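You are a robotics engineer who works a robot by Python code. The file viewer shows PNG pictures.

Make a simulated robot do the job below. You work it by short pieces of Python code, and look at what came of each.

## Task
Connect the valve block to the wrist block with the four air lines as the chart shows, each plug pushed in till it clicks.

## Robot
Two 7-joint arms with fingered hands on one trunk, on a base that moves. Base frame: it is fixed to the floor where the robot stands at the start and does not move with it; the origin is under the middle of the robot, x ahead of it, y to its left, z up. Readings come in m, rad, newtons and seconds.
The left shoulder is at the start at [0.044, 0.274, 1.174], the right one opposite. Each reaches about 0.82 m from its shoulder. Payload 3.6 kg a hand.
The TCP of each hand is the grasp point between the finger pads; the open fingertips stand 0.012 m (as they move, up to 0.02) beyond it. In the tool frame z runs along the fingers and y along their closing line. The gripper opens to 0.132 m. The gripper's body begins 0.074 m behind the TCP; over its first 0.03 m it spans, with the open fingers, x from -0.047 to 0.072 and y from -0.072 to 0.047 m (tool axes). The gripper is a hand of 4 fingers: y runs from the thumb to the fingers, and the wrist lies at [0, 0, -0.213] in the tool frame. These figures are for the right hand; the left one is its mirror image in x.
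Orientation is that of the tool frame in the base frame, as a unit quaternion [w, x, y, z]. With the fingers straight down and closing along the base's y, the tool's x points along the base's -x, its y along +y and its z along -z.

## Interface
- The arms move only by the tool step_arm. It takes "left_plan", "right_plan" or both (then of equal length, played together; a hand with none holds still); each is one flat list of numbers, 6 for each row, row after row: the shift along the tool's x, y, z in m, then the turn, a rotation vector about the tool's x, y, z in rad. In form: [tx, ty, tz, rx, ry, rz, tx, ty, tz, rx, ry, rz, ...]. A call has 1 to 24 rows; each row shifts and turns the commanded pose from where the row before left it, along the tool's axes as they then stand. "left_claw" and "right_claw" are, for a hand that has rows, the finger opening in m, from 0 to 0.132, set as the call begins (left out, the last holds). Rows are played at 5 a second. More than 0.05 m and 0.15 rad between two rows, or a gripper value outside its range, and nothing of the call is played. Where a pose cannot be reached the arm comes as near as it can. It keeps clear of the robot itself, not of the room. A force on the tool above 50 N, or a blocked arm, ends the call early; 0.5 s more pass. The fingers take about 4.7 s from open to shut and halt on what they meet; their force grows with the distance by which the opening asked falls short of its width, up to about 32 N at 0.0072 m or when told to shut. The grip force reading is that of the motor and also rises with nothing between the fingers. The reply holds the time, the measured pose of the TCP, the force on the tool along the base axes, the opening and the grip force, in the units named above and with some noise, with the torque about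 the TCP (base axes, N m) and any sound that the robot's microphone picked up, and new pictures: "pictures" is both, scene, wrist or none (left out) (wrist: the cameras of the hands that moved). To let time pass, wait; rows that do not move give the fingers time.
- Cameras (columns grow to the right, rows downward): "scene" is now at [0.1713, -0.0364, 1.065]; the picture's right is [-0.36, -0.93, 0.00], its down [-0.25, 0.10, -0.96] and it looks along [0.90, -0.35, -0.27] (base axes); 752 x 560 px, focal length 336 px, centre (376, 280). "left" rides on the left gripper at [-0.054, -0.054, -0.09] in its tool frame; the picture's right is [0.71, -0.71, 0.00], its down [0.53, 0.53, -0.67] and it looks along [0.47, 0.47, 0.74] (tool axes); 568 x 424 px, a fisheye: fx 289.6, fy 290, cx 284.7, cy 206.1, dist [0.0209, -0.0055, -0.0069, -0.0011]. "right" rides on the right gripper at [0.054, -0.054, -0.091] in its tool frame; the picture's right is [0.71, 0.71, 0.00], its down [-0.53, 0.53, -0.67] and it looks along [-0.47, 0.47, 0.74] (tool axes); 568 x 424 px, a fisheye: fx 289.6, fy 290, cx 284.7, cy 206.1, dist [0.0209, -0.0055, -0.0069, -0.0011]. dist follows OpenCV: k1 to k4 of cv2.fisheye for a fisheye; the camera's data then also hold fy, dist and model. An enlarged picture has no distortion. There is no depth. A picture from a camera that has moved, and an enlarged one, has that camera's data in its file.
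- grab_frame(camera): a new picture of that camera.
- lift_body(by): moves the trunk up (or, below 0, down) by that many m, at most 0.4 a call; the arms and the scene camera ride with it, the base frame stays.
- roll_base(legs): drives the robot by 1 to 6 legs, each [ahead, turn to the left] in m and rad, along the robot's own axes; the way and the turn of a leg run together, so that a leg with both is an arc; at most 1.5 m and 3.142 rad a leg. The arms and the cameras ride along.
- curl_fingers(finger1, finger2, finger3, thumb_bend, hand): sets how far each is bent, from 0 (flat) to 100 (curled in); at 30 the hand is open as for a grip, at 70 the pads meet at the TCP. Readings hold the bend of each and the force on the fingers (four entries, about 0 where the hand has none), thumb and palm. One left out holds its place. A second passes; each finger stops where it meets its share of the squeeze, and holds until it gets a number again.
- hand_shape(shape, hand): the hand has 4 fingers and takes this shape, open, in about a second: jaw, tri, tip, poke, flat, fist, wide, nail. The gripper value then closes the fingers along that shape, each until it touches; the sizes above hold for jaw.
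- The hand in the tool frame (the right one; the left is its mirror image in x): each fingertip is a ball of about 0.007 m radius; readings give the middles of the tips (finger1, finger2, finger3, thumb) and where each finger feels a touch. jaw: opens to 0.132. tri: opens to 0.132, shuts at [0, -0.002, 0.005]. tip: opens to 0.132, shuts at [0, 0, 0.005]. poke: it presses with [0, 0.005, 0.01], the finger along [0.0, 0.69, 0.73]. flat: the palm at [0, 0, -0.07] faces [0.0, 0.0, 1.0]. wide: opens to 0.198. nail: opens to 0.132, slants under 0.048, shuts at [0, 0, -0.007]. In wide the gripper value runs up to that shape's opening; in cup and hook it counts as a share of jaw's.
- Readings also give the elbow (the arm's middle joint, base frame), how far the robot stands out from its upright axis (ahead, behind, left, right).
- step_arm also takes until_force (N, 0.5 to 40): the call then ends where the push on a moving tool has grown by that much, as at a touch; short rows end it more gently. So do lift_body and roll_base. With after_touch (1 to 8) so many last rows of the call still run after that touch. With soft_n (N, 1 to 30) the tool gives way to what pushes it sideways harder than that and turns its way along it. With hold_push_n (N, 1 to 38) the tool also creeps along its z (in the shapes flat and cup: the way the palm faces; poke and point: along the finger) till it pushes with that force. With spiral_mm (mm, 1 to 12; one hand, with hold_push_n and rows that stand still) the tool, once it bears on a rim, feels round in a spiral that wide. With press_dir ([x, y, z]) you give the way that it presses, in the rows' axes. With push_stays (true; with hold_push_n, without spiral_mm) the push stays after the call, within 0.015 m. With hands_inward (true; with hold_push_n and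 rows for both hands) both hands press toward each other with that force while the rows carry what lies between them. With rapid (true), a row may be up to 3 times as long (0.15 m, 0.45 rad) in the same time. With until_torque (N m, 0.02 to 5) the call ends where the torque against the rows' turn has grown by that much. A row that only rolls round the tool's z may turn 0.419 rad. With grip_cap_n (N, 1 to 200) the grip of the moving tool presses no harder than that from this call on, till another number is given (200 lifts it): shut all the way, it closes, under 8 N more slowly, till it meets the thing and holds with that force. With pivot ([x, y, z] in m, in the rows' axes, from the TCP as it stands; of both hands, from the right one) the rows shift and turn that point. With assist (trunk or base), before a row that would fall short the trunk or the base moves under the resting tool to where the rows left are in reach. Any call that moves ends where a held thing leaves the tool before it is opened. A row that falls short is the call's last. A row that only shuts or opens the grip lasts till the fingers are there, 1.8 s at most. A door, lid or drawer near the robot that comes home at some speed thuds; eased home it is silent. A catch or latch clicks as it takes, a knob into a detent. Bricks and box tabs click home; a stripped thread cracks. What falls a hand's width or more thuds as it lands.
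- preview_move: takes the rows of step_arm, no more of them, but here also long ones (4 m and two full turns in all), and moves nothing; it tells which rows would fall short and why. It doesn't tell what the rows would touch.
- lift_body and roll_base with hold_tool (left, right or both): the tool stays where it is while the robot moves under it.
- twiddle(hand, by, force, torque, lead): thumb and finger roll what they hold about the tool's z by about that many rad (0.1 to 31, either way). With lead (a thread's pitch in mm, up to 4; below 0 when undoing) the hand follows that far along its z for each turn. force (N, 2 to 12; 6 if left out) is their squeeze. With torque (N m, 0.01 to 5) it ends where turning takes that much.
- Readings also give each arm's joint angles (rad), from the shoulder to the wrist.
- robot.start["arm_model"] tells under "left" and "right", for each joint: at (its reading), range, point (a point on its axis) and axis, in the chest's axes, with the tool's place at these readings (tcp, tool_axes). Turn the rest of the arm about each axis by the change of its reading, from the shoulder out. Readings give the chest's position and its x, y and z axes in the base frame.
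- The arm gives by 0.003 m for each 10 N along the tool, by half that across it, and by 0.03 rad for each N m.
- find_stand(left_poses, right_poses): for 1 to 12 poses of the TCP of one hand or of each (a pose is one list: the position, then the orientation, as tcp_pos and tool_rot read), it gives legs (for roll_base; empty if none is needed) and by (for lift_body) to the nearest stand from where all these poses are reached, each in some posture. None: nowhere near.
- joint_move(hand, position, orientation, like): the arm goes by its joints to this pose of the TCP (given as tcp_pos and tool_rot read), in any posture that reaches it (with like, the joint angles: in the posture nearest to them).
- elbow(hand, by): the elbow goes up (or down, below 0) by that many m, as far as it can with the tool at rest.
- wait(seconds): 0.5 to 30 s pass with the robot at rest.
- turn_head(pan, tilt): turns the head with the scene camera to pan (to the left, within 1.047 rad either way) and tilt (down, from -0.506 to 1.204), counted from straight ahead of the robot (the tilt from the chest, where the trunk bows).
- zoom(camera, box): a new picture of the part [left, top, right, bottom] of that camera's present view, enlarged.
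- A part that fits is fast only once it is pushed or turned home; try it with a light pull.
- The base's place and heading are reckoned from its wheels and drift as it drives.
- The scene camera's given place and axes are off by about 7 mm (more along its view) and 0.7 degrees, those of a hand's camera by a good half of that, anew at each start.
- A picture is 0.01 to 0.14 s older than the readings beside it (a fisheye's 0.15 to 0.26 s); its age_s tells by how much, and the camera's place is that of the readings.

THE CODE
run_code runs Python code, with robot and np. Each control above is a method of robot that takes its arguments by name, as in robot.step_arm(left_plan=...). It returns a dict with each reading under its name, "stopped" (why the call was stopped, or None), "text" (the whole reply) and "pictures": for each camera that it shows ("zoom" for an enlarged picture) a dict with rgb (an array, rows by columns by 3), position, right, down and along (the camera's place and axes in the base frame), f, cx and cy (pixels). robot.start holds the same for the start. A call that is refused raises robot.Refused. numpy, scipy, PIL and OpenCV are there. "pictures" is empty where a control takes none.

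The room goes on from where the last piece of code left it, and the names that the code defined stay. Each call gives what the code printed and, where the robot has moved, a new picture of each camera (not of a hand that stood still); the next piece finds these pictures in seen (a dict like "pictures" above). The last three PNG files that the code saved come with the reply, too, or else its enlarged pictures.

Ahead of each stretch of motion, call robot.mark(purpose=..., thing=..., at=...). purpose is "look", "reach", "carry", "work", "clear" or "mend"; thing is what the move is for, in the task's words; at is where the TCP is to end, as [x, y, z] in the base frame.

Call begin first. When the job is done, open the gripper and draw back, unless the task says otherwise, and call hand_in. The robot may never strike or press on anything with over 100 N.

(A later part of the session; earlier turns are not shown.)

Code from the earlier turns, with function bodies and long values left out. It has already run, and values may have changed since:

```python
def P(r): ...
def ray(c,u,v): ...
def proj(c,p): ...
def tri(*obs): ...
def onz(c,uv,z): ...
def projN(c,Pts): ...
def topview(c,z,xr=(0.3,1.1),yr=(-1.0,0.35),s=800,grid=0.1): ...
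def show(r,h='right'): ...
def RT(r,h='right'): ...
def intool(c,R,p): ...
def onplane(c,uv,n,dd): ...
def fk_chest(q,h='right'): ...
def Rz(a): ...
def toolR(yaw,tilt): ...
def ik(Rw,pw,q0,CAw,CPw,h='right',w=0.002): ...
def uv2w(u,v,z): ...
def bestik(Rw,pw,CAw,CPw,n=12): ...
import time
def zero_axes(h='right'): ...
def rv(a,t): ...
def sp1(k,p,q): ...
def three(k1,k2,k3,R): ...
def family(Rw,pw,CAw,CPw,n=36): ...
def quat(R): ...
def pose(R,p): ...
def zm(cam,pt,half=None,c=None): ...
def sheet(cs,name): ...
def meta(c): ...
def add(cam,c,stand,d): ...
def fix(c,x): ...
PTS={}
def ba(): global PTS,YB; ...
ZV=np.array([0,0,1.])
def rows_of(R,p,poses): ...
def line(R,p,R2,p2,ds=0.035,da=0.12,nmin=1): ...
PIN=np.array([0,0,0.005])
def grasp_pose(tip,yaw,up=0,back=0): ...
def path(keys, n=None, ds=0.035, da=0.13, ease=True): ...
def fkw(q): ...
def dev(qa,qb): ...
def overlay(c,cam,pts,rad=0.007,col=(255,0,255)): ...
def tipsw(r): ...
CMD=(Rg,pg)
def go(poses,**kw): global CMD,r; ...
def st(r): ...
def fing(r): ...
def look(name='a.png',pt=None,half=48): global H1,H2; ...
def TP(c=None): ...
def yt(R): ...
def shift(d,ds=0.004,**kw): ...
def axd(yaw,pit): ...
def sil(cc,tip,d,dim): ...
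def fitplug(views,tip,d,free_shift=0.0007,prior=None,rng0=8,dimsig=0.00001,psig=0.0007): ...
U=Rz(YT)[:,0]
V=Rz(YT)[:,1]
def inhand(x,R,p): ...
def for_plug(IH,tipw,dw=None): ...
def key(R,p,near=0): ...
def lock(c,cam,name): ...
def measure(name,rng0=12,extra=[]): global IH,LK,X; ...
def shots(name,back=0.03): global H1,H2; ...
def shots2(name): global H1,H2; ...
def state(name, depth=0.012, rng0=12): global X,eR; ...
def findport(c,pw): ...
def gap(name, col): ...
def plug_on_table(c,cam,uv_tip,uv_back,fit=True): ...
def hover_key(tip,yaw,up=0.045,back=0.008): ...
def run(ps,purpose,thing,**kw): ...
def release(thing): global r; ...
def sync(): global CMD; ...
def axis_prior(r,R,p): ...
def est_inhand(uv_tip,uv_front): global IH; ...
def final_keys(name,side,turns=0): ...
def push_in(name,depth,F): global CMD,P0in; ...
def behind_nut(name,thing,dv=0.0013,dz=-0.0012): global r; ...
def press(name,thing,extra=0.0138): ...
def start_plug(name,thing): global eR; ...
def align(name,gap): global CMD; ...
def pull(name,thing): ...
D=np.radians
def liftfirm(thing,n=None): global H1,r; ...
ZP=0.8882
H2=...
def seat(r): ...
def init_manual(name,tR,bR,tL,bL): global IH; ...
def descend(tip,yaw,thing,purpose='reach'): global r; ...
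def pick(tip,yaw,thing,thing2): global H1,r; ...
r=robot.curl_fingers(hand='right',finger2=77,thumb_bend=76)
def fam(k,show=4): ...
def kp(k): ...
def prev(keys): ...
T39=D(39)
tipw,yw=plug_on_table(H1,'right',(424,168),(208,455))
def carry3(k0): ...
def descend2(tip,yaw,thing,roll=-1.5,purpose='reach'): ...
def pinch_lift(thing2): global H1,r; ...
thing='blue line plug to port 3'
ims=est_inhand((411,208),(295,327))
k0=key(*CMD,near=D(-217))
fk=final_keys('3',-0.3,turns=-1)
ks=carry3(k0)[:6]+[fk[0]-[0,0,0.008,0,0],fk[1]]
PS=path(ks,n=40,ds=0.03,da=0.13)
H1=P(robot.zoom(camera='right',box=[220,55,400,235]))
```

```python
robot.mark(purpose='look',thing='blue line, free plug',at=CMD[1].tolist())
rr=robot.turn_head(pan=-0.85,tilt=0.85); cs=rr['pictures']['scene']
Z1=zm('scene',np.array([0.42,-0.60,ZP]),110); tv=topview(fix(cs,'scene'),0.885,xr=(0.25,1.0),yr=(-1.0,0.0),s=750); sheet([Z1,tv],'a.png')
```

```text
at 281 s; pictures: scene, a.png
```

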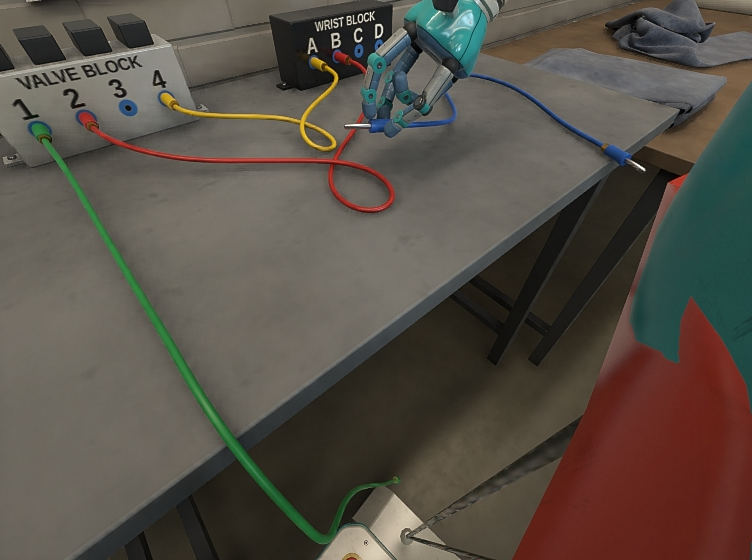

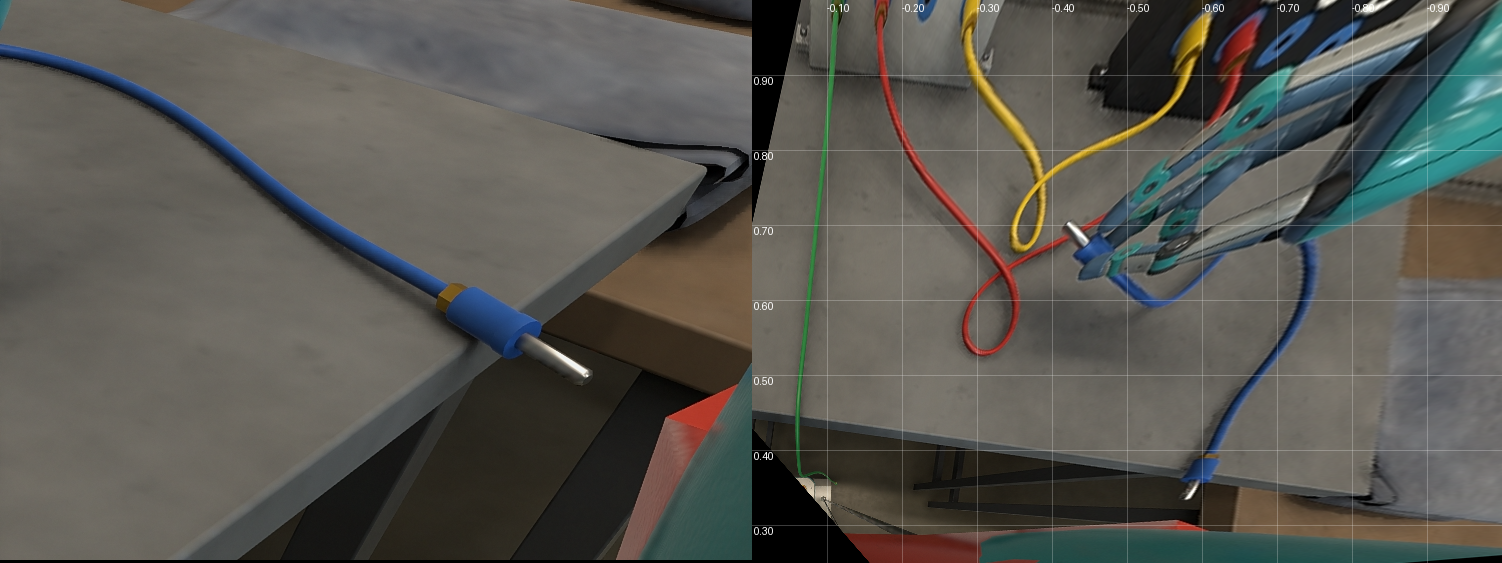

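```python
k0=key(*CMD,near=D(-297))
ks=[k0,[0.70,-0.34,0.946,D(58-360),T39],[0.77,-0.26,0.946,D(38-360),T39],fk[0]-[0,0,0.008,-0.05,0],fk[1]]
PS=path(ks,n=26,ds=0.03,da=0.13); print(robot.preview_move(right_plan=rows_of(*CMD,PS[1::2]))['text'][:200])
run(PS[:12],'carry',thing); fing(r); seat(r); time.sleep(0.3)
cs=robot.grab_frame(camera='scene')['pictures']['scene']; topview(fix(cs,'scene'),0.885,xr=(0.25,1.0),yr=(-1.0,0.0),s=750).save('a.png')
```

```text
every row is in reach
right fingertips at the last pose, as now bent (base frame): [[0.859, -0.201, 0.94], [0.839, -0.211, 0.926], [0.826, -0.201, 0.969], [0.841, -0.188, 0.922]]
12 [0.017 0.053] every row is in reach
["right joints allow a turn about the tool's z of: [0.524, -6.283]"]
t 283.6 pinch [ 0.7408 -0.2991  0.9469] yaw 48.9 tilt 39.3 F [-0.2, 0.4, 0.2]  ff [0.0, 5.2, 0.0, 0.1, 5.5, 0.1] w 0.0134 q [1.662, 1.129, -2.323, 1.656, 0.223, 0.176, 3.026] None
bend [59.0, 69.0, 100.0, 69.0] ff [0.0, 5.2, 0.0, 0.1, 5.5, 0.1] tips [[0.0245, 0.0002, 0.0046], [-0.0002, 0.0099, 0.0031], [0.0166, 0.0011, -0.0379], [-0.0007, -0.0132, 0.008]] touch [None, [0.0002, 0.0061, 0.0061], None, [0.0002, -0.0082, 0.0065]]
contact angles below the tips [25.0, -19.0]
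at 284 s; pictures: scene, right, a.png
```

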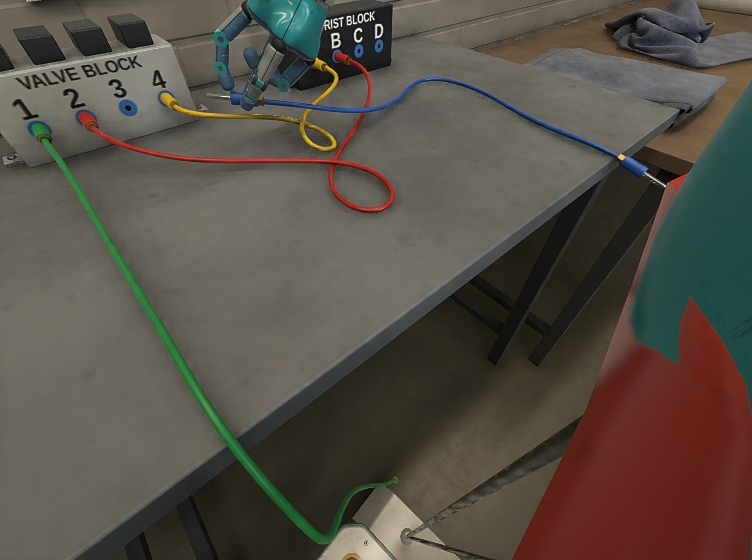

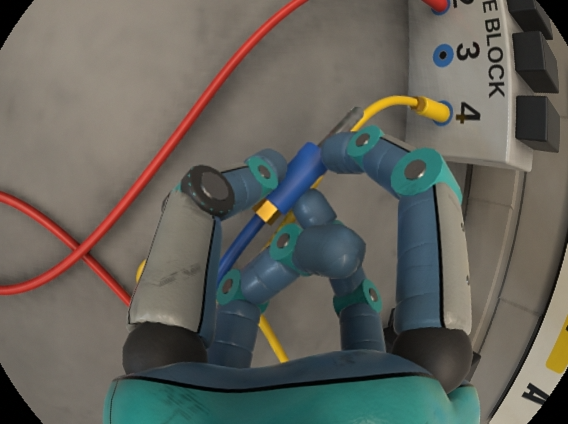

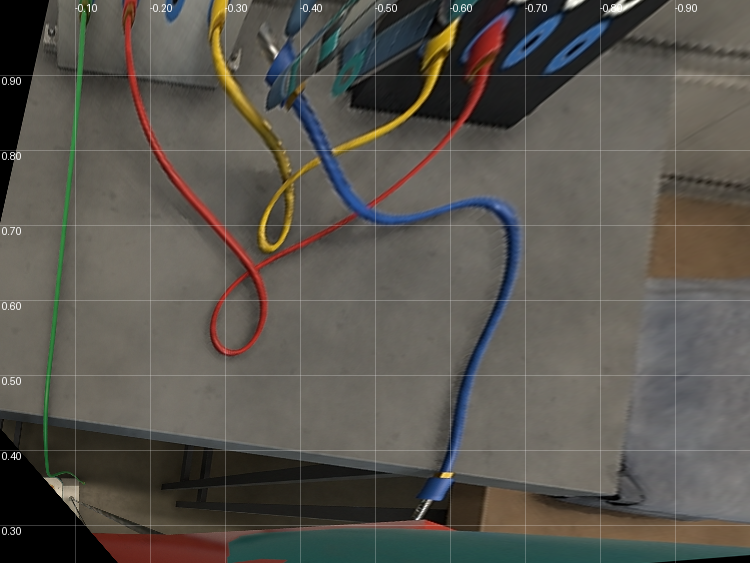

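```python
run(PS[12:],'carry',thing); fing(r); seat(r); time.sleep(0.3)
cs=robot.grab_frame(camera='scene')['pictures']['scene']; shots('3'); eR=measure('3',extra=[topview(fix(cs,'scene'),0.885,xr=(0.25,1.0),yr=(-1.0,0.0),s=750)])
```

```text
14 [0.017 0.072] every row is in reach
["right joints allow a turn about the tool's z of: [1.396, -6.283]"]
t 287.6 pinch [ 0.8383 -0.2008  0.9231] yaw 0.5 tilt 37.8 F [0.5, -0.6, -0.3]  ff [0.1, 5.2, 0.1, 0.1, 5.4, 0.1] w 0.0134 q [1.227, 0.724, -1.475, 1.417, 0.759, -0.922, 2.854] None
bend [59.0, 69.0, 100.0, 69.0] ff [0.1, 5.2, 0.1, 0.1, 5.4, 0.1] tips [[0.0245, 0.0002, 0.0046], [-0.0002, 0.0099, 0.0031], [0.0166, 0.0011, -0.0379], [-0.0007, -0.0132, 0.008]] touch [None, [0.0005, 0.0065, 0.0057], None, [0.0001, -0.0081, 0.0075]]
contact angles below the tips [22.0, -10.0]
right port px [377.4 226.8] ring r 0.0106 shift [ 0.0005 -0.0017  0.0014]
left port px [349.5 290.3] ring r 0.0106 shift [ 0.0001  0.0002 -0.0005]
tip-port u,v,z mm [-12.3   1.4   5.4] yaw err 1.8 pitch 3.8 resid [ 0.  -0.1  0.2]
at 288 s; pictures: scene, right, a.png
```

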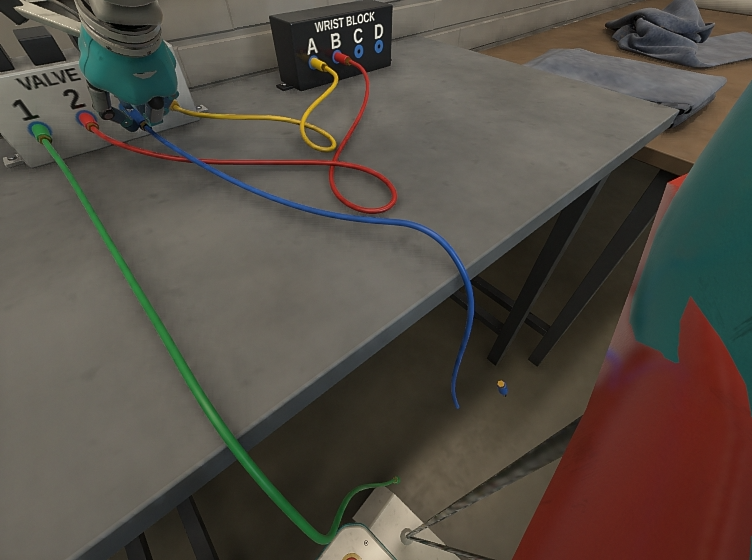

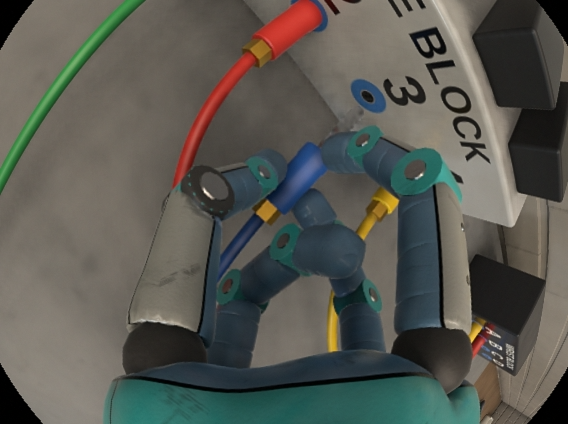

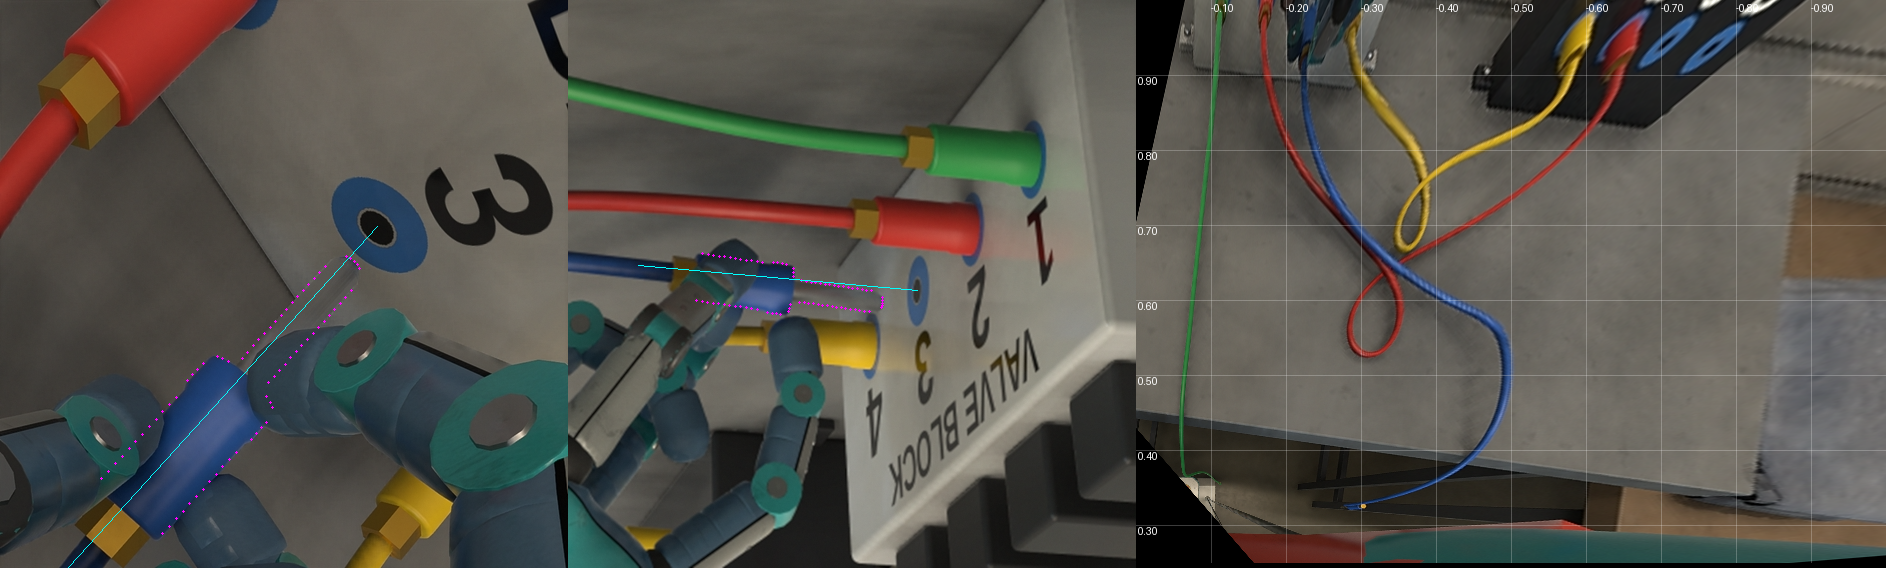

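```python
shots('3'); eR=measure('3'); align('3',0.004); shots('3'); eR=measure('3'); fing(r)
```

```text
right port px [377.6 226.2] ring r 0.0106 shift [ 0.0005 -0.0017  0.0014]
left port px [349.6 290. ] ring r 0.0106 shift [-0.      0.0002 -0.0005]
tip-port u,v,z mm [-12.4  -0.1   5.6] yaw err -0.1 pitch 4.1 resid [-0. -0.  0.]
["right joints allow a turn about the tool's z of: [1.396, -6.283]"]
t 294.9 pinch [ 0.8482 -0.2018  0.9223] yaw 0.7 tilt 33.8 F [-0.6, -0.2, -0.5]  ff [0.1, 5.6, 0.0, 0.0, 5.7, 0.1] w 0.0128 q [1.21, 0.686, -1.398, 1.314, 0.874, -0.948, 2.69] None
right port px [372.3 255.4] ring r 0.0105 shift [-0.0005 -0.0009  0.0002]
left port px [349.4 289.9] ring r 0.0106 shift [ 0.      0.0002 -0.0004]
tip-port u,v,z mm [-4.   0.1  0.8] yaw err -0.1 pitch 1.4 resid [ 0.  -0.   0.1]
bend [59.0, 69.0, 100.0, 69.0] ff [0.1, 5.6, 0.0, 0.0, 5.7, 0.1] tips [[0.0245, 0.0002, 0.0046], [0.0001, 0.0091, 0.0044], [0.0166, 0.0011, -0.0379], [-0.0007, -0.0132, 0.008]] touch [None, [0.0, 0.0049, 0.0066], None, [-0.0001, -0.0088, 0.0071]]
at 296 s; pictures: scene, right, a.png
```

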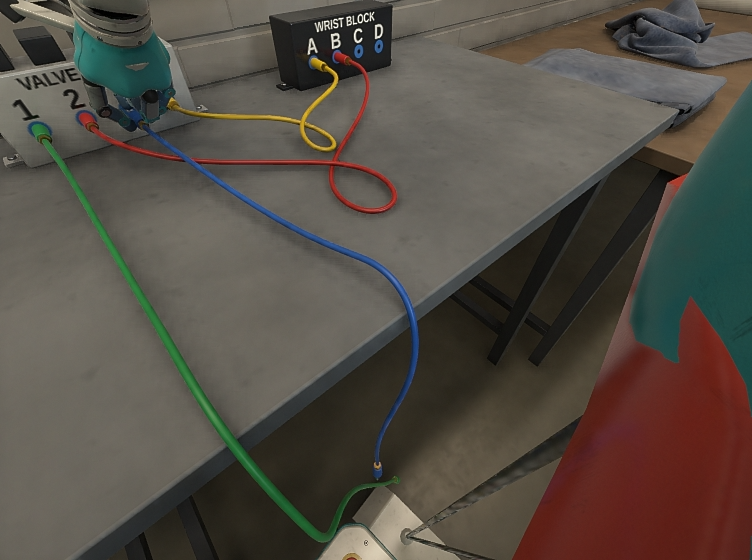

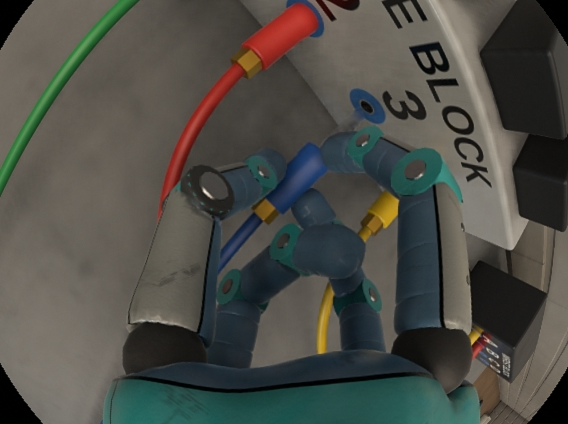

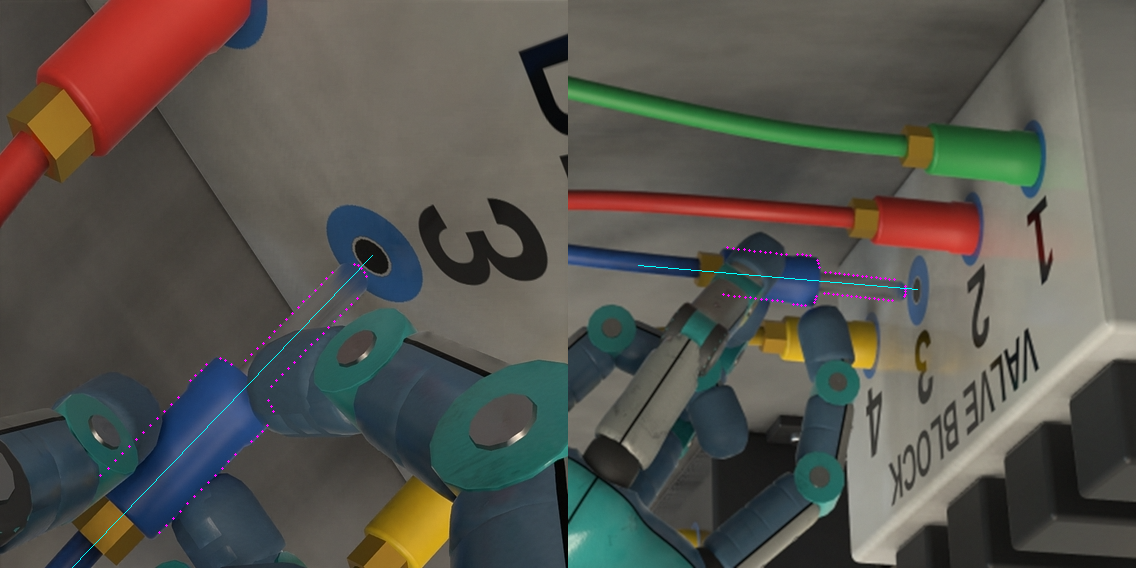

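```python
robot.mark(purpose='work',thing=thing,at=(CMD[1]+0.016*U).tolist())
push_in('3',0.0125,7); time.sleep(0.3); shots('3'); sheet([H1,H2],'a.png')
```

```text
["right joints allow a turn about the tool's z of: [1.396, -5.76]"]
t 298.1 pinch [ 0.862  -0.2042  0.9224] yaw 0.5 tilt 32.3 F [-3.6, 0.3, 0.0]  ff [0.1, 6.0, 0.0, 0.1, 6.0, 0.0] w 0.0132 q [1.223, 0.646, -1.382, 1.197, 0.956, -0.93, 2.585] None
bend [59.0, 70.0, 100.0, 69.0] ff [0.1, 6.0, 0.0, 0.1, 6.0, 0.0] tips [[0.0245, 0.0002, 0.0046], [0.0001, 0.0091, 0.0044], [0.0166, 0.0011, -0.0379], [-0.0007, -0.0132, 0.008]] touch [None, [-0.0001, 0.005, 0.0045], None, [-0.0001, -0.0084, 0.0073]]
depth 0.009298092794421838
at 299 s; pictures: scene, right, a.png
```

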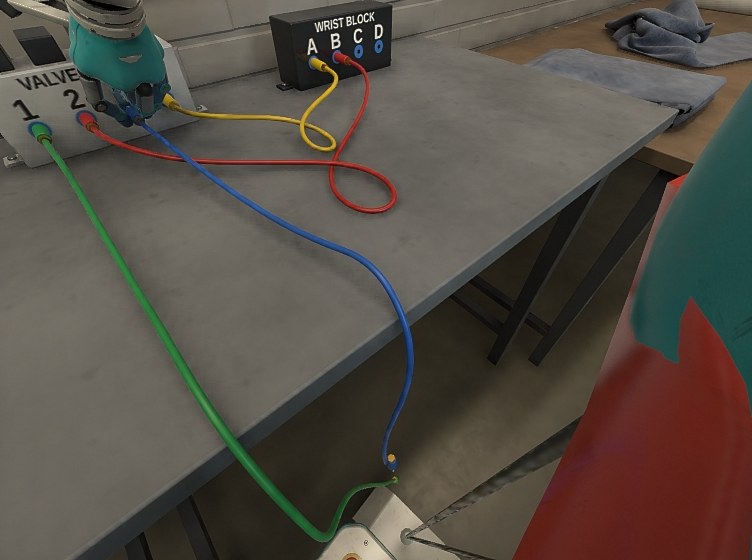

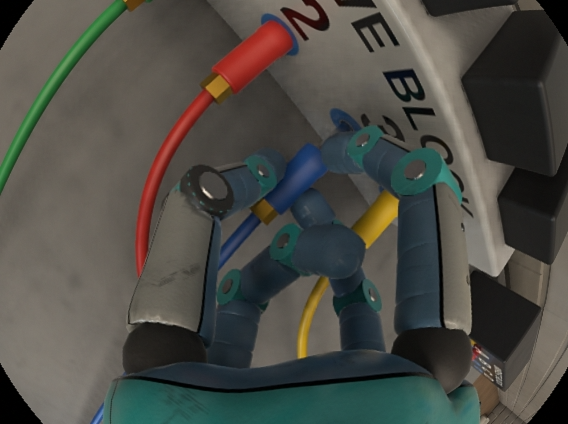

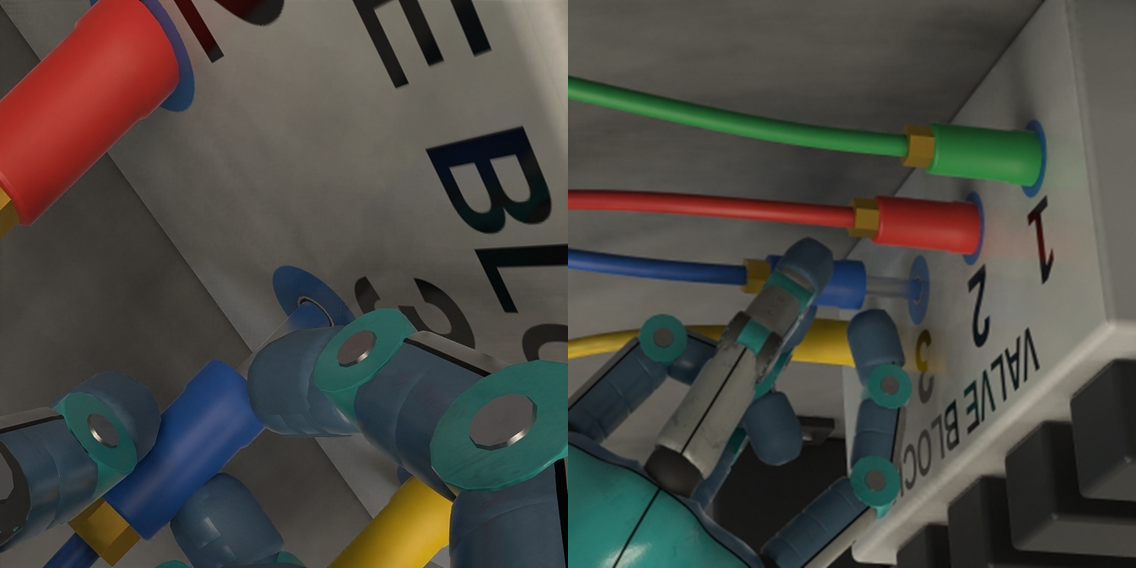

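```python
r=robot.curl_fingers(hand='right',finger2=70,thumb_bend=70); st(r); fing(r); seat(r)
R_,p_=CMD; pin=p_+R_@PIN; R2=rv(V,D(-9))@R_; print(yt(R2))
ff=r['right_finger forces']
if min(ff[1],ff[4])>4:
    ps=[]
    for t in np.arange(1,7)/6:
        Rt=rv(V,D(-9)*min(1,t*1.5))@R_; ps.append((Rt,pin+0.011*t*U-Rt@PIN))
    go(ps,until_force=15); st(r); fing(r)
time.sleep(0.3); shots('3'); sheet([H1,H2],'a.png')
```

```text
t 302.0 pinch [ 0.8631 -0.1999  0.9245] yaw 0.7 tilt 32.4 F [-3.0, 5.7, 1.4] [-3.48, 1.98, 0.56] ff [0.1, 11.1, 0.0, 0.0, 14.5, 0.0] w 0.0102 q [1.227, 0.642, -1.381, 1.199, 0.955, -0.93, 2.588] None
bend [59.0, 61.0, 100.0, 70.0] ff [0.1, 11.1, 0.0, 0.0, 14.5, 0.0] tips [[0.0245, 0.0002, 0.0046], [0.0001, 0.0179, 0.0106], [0.0166, 0.0011, -0.0379], [0.0002, -0.0042, 0.0053]] touch [None, [0.0007, 0.0134, 0.011], None, [0.0001, -0.0008, 0.006]]
contact angles below the tips [-0.0, 11.0]
(np.float64(0.5690653126937854), np.float64(41.59341657122512), np.float64(1.3436733044994014))
["right joints allow a turn about the tool's z of: [1.396, -6.283]"]
t 303.8 pinch [ 0.8737 -0.207   0.9249] yaw 0.5 tilt 41.3 F [-5.4, -2.1, 3.3]  ff [0.0, 9.0, 0.0, 0.0, 5.9, 0.0] w 0.0139 q [1.155, 0.651, -1.339, 1.258, 0.681, -0.902, 2.726] None
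bend [59.0, 68.0, 100.0, 68.0] ff [0.0, 9.0, 0.0, 0.0, 5.9, 0.0] tips [[0.0245, 0.0002, 0.0046], [-0.0003, 0.006, 0.0077], [0.0166, 0.0011, -0.0379], [-0.0001, -0.0146, 0.008]] touch [None, [-0.0011, 0.0043, 0.0097], None, [-0.0024, -0.0092, 0.0095]]
at 304 s; pictures: scene, right, a.png
```

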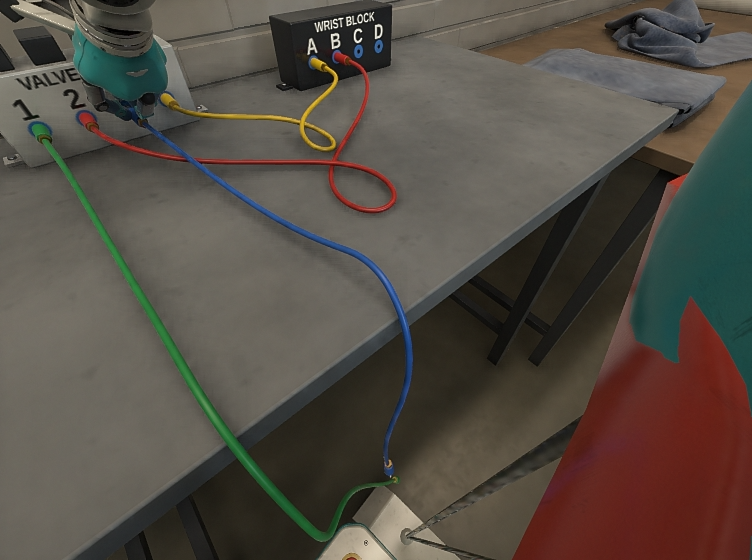

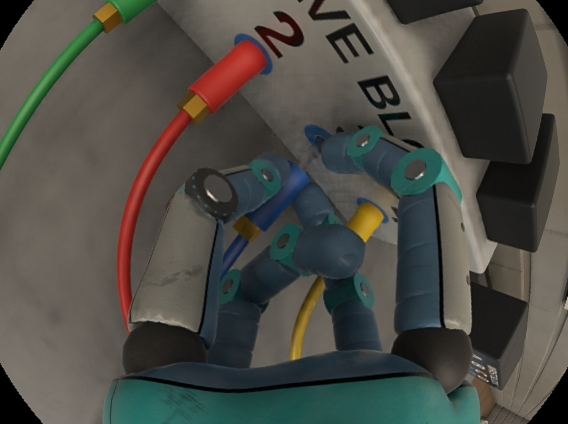

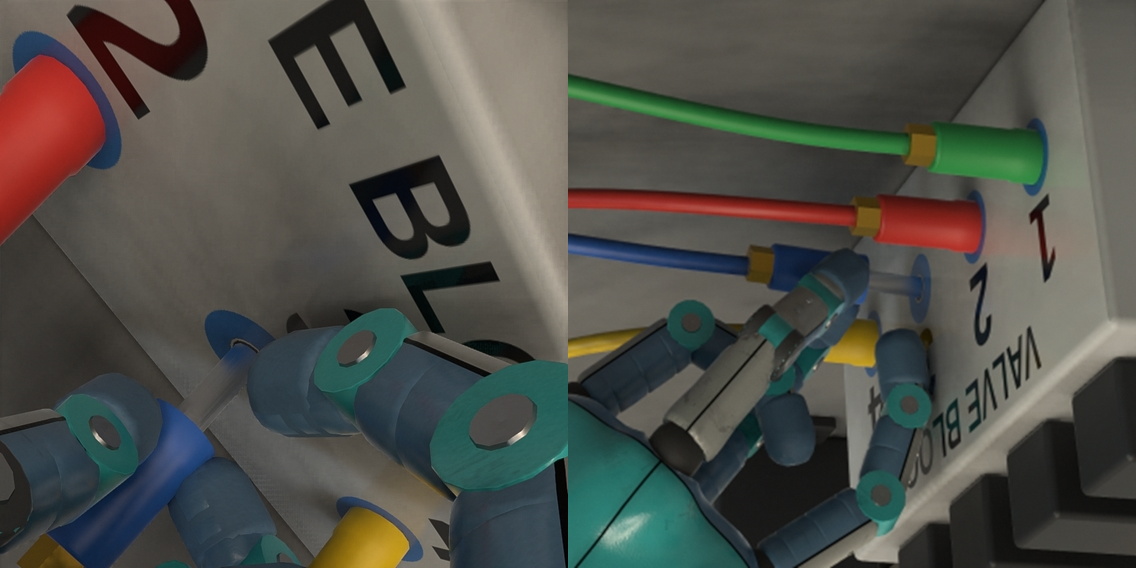

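```python
shift(-0.002*U+0.001*V); st(r)
X[:3]=PTS['3']+0.011*U
try: behind_nut('3',thing,dv=0.0004,dz=-0.0015)
except Exception as e: print('err',e)
X[:3]=PTS['3']+0.011*U; time.sleep(0.3); shots('3'); sheet([H1,H2],'a.png')
```

```text
["right joints allow a turn about the tool's z of: [1.396, -6.283]"]
t 305.0 pinch [ 0.8722 -0.2002  0.9275] yaw 0.6 tilt 41.8 F [-1.5, 3.8, 5.2]  ff [0.0, 11.5, 0.0, 0.0, 15.0, 0.1] w 0.0102 q [1.155, 0.649, -1.333, 1.271, 0.668, -0.906, 2.74] None
["right joints allow a turn about the tool's z of: [1.047, -6.283]"]
t 308.1 pinch [ 0.8415 -0.1994  0.9203] yaw -7.9 tilt 43.0 F [-0.1, 0.4, -0.1]  ff [0.0, 0.0, 0.0, 0.0, 0.0, 0.1] w 0.0185 q [0.984, 0.606, -1.121, 1.412, 0.429, -1.152, 2.854] None
t 309.4 pinch [ 0.8415 -0.1991  0.9205] yaw -7.8 tilt 43.0 F [-1.3, 0.5, -0.5] [-0.55, 0.24, -0.04] ff [0.0, 0.6, 0.1, 0.0, 0.7, 0.1] w 0.0141 q [0.984, 0.606, -1.122, 1.412, 0.429, -1.152, 2.854] None
bend [57.0, 69.0, 100.0, 70.0] ff [0.0, 0.6, 0.1, 0.0, 0.7, 0.1] tips [[0.0283, -0.0001, 0.0049], [0.0002, 0.0095, 0.005], [0.0166, 0.0011, -0.0379], [0.0001, -0.0059, 0.0044]] touch [None, [0.0038, 0.0076, 0.0078], None, [0.0038, -0.0032, 0.0093]]
right port px [424.3 130.3] ring r 0.0105 shift [-0.0004 -0.0011  0.0004]
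left port px [364.8 289.9] ring r 0.0106 shift [-0.0001 -0.0002  0.0005]
depth 11.2 mm yaw 1.0 pitch 1.5; pinch 71.5 mm behind tip, off v -0.8 z 1.9
at 309 s; pictures: scene, right, a.png
```

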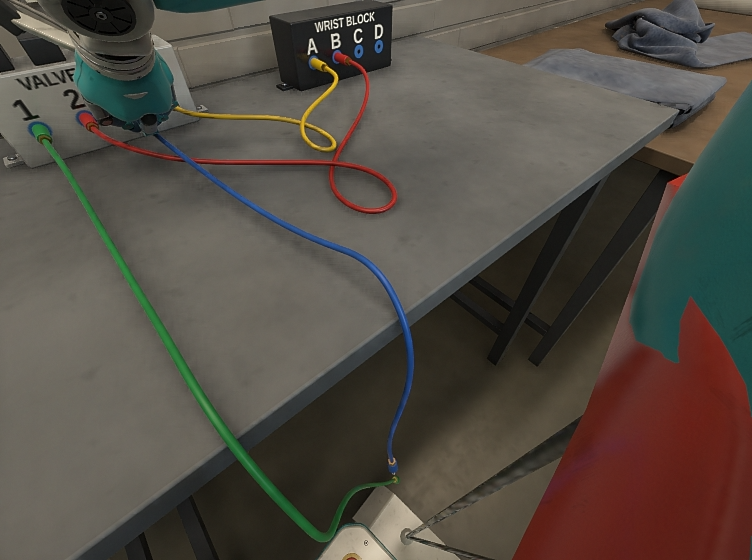

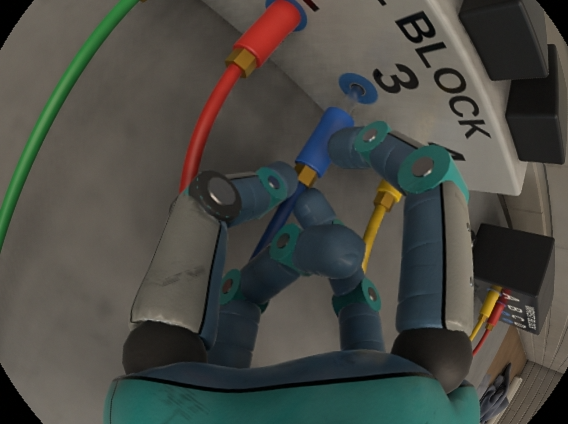

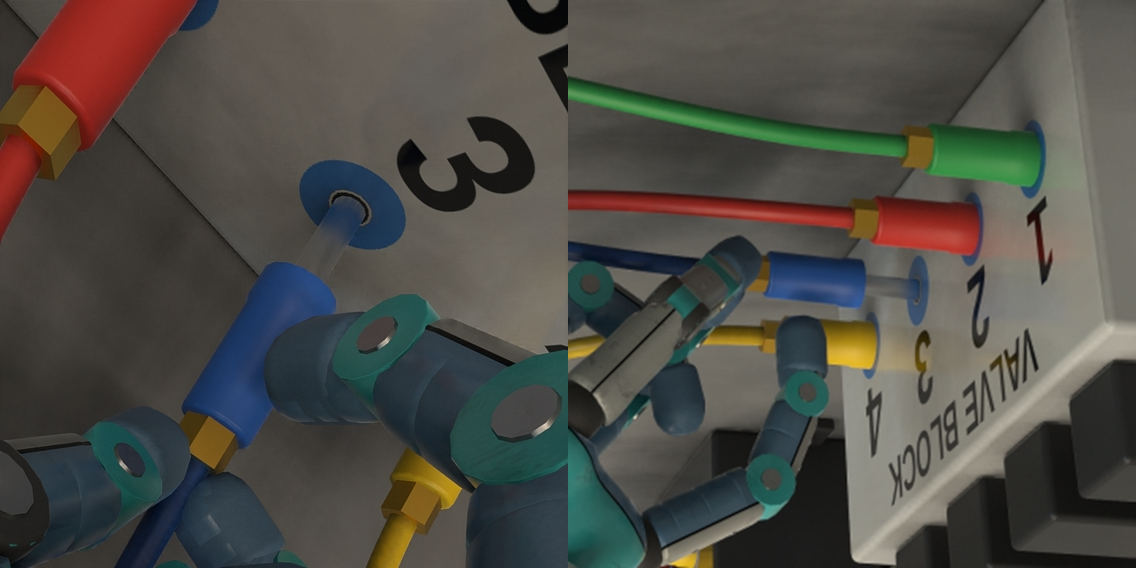

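```python
if press('3',thing): pull('3',thing)
```

```text
["right joints allow a turn about the tool's z of: [1.047, -6.283]", 'heard: snap']
t 313.3 pinch [ 0.8625 -0.1987  0.9196] yaw -8.0 tilt 42.3 F [-25.9, 1.7, 4.1]  ff [0.1, 12.6, 0.0, 0.1, 9.1, 0.0] w 0.0141 q [0.923, 0.487, -0.918, 1.253, 0.372, -1.14, 2.649] None
bend [57.0, 69.0, 100.0, 69.0] ff [0.1, 12.6, 0.0, 0.1, 9.1, 0.0] tips [[0.0283, -0.0001, 0.0049], [0.0007, 0.0099, 0.0047], [0.0166, 0.0011, -0.0379], [0.0001, -0.0062, 0.0042]] touch [None, [0.002, 0.0076, 0.0053], None, [0.0015, -0.0026, 0.0055]]
["right joints allow a turn about the tool's z of: [1.047, -6.283]"]
t 315.1 pinch [ 0.8574 -0.2016  0.9196] yaw -7.9 tilt 43.2 F [6.7, -0.1, 1.8]  ff [0.0, 0.1, 0.1, 0.0, 0.1, 0.0] w 0.014 q [0.895, 0.508, -0.911, 1.323, 0.337, -1.166, 2.672] None
at 315 s; pictures: scene, right, a.png
```

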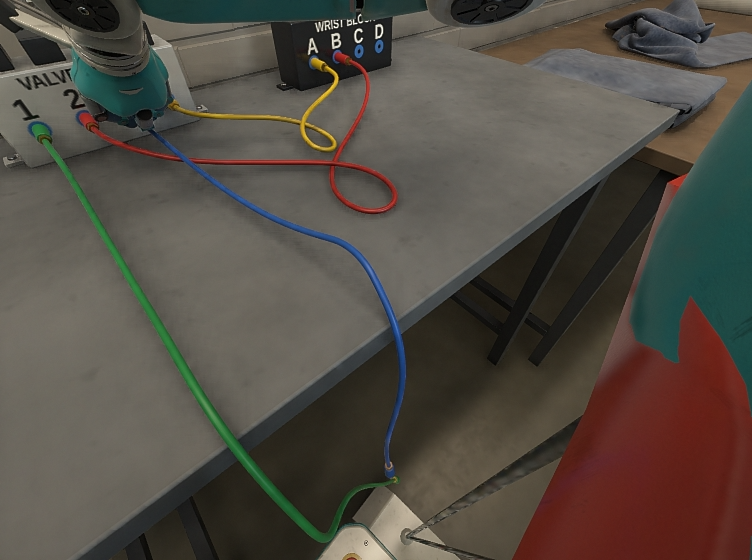

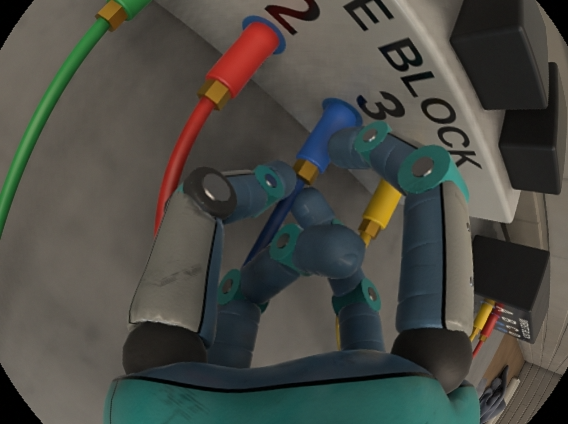

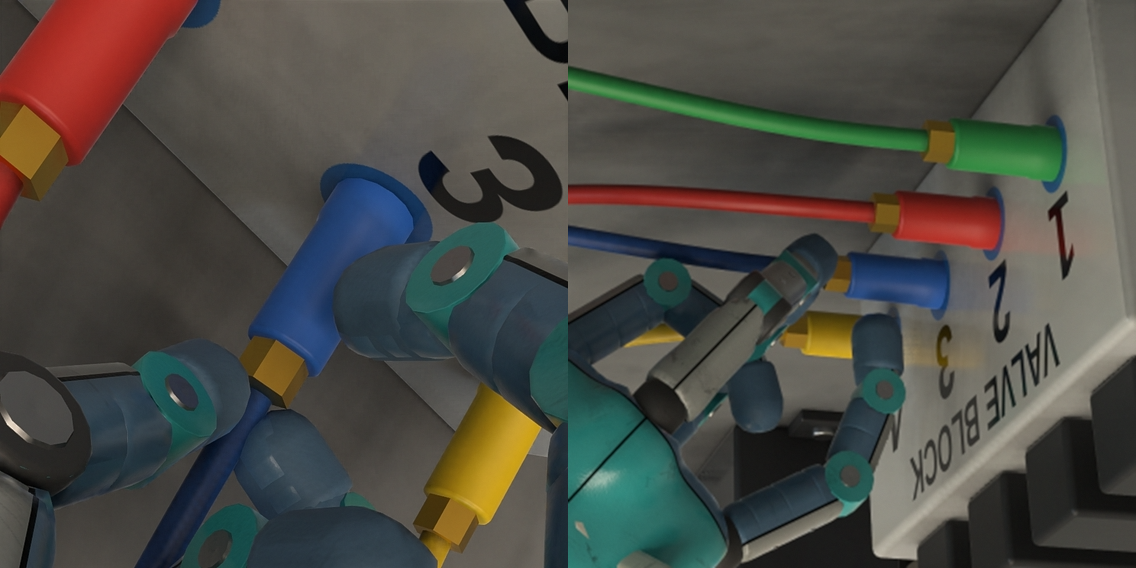

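```python
release(thing); st(r); time.sleep(0.3)
cs=robot.grab_frame(camera='scene')['pictures']['scene']; csf=fix(cs,'scene')
Z1=P(robot.zoom(camera='scene',box=[200,210,580,493])); tv=topview(csf,0.885,xr=(0.25,1.0),yr=(-0.9,0.1),s=750); sheet([Z1,tv],'a.png')
for uv in [(396,331),(385,295),(368,262),(340,241)]: print(uv,onz(csf,uv,0.885),onz(csf,uv,0.90))
```

```text
bend [59.0, 62.0, 100.0, 62.0] ff [0.0, 0.1, 0.1, 0.1, 0.1, 0.0] tips [[0.0249, 0.0001, 0.0048], [0.0002, 0.0189, 0.0048], [0.0166, 0.0011, -0.0379], [0.0, -0.0196, 0.0052]] touch None
t 316.5 pinch [ 0.8534 -0.2005  0.9173] yaw -7.9 tilt 42.8 F [0.5, 1.0, 0.3] [2.46, -0.11, 0.46] ff [0.0, 0.1, 0.1, 0.1, 0.1, 0.0] w 0.0171 q [0.89, 0.51, -0.913, 1.333, 0.339, -1.173, 2.676] None
(396, 331) [ 0.4198 -0.1903  0.885 ] [ 0.4142 -0.1822  0.9   ]
(385, 295) [ 0.4495 -0.2122  0.885 ] [ 0.4419 -0.2027  0.9   ]
(368, 262) [ 0.4867 -0.2319  0.885 ] [ 0.4766 -0.221   0.9   ]
(340, 241) [ 0.5268 -0.2352  0.885 ] [ 0.5141 -0.2241  0.9   ]
at 317 s; pictures: scene, right, a.png
```

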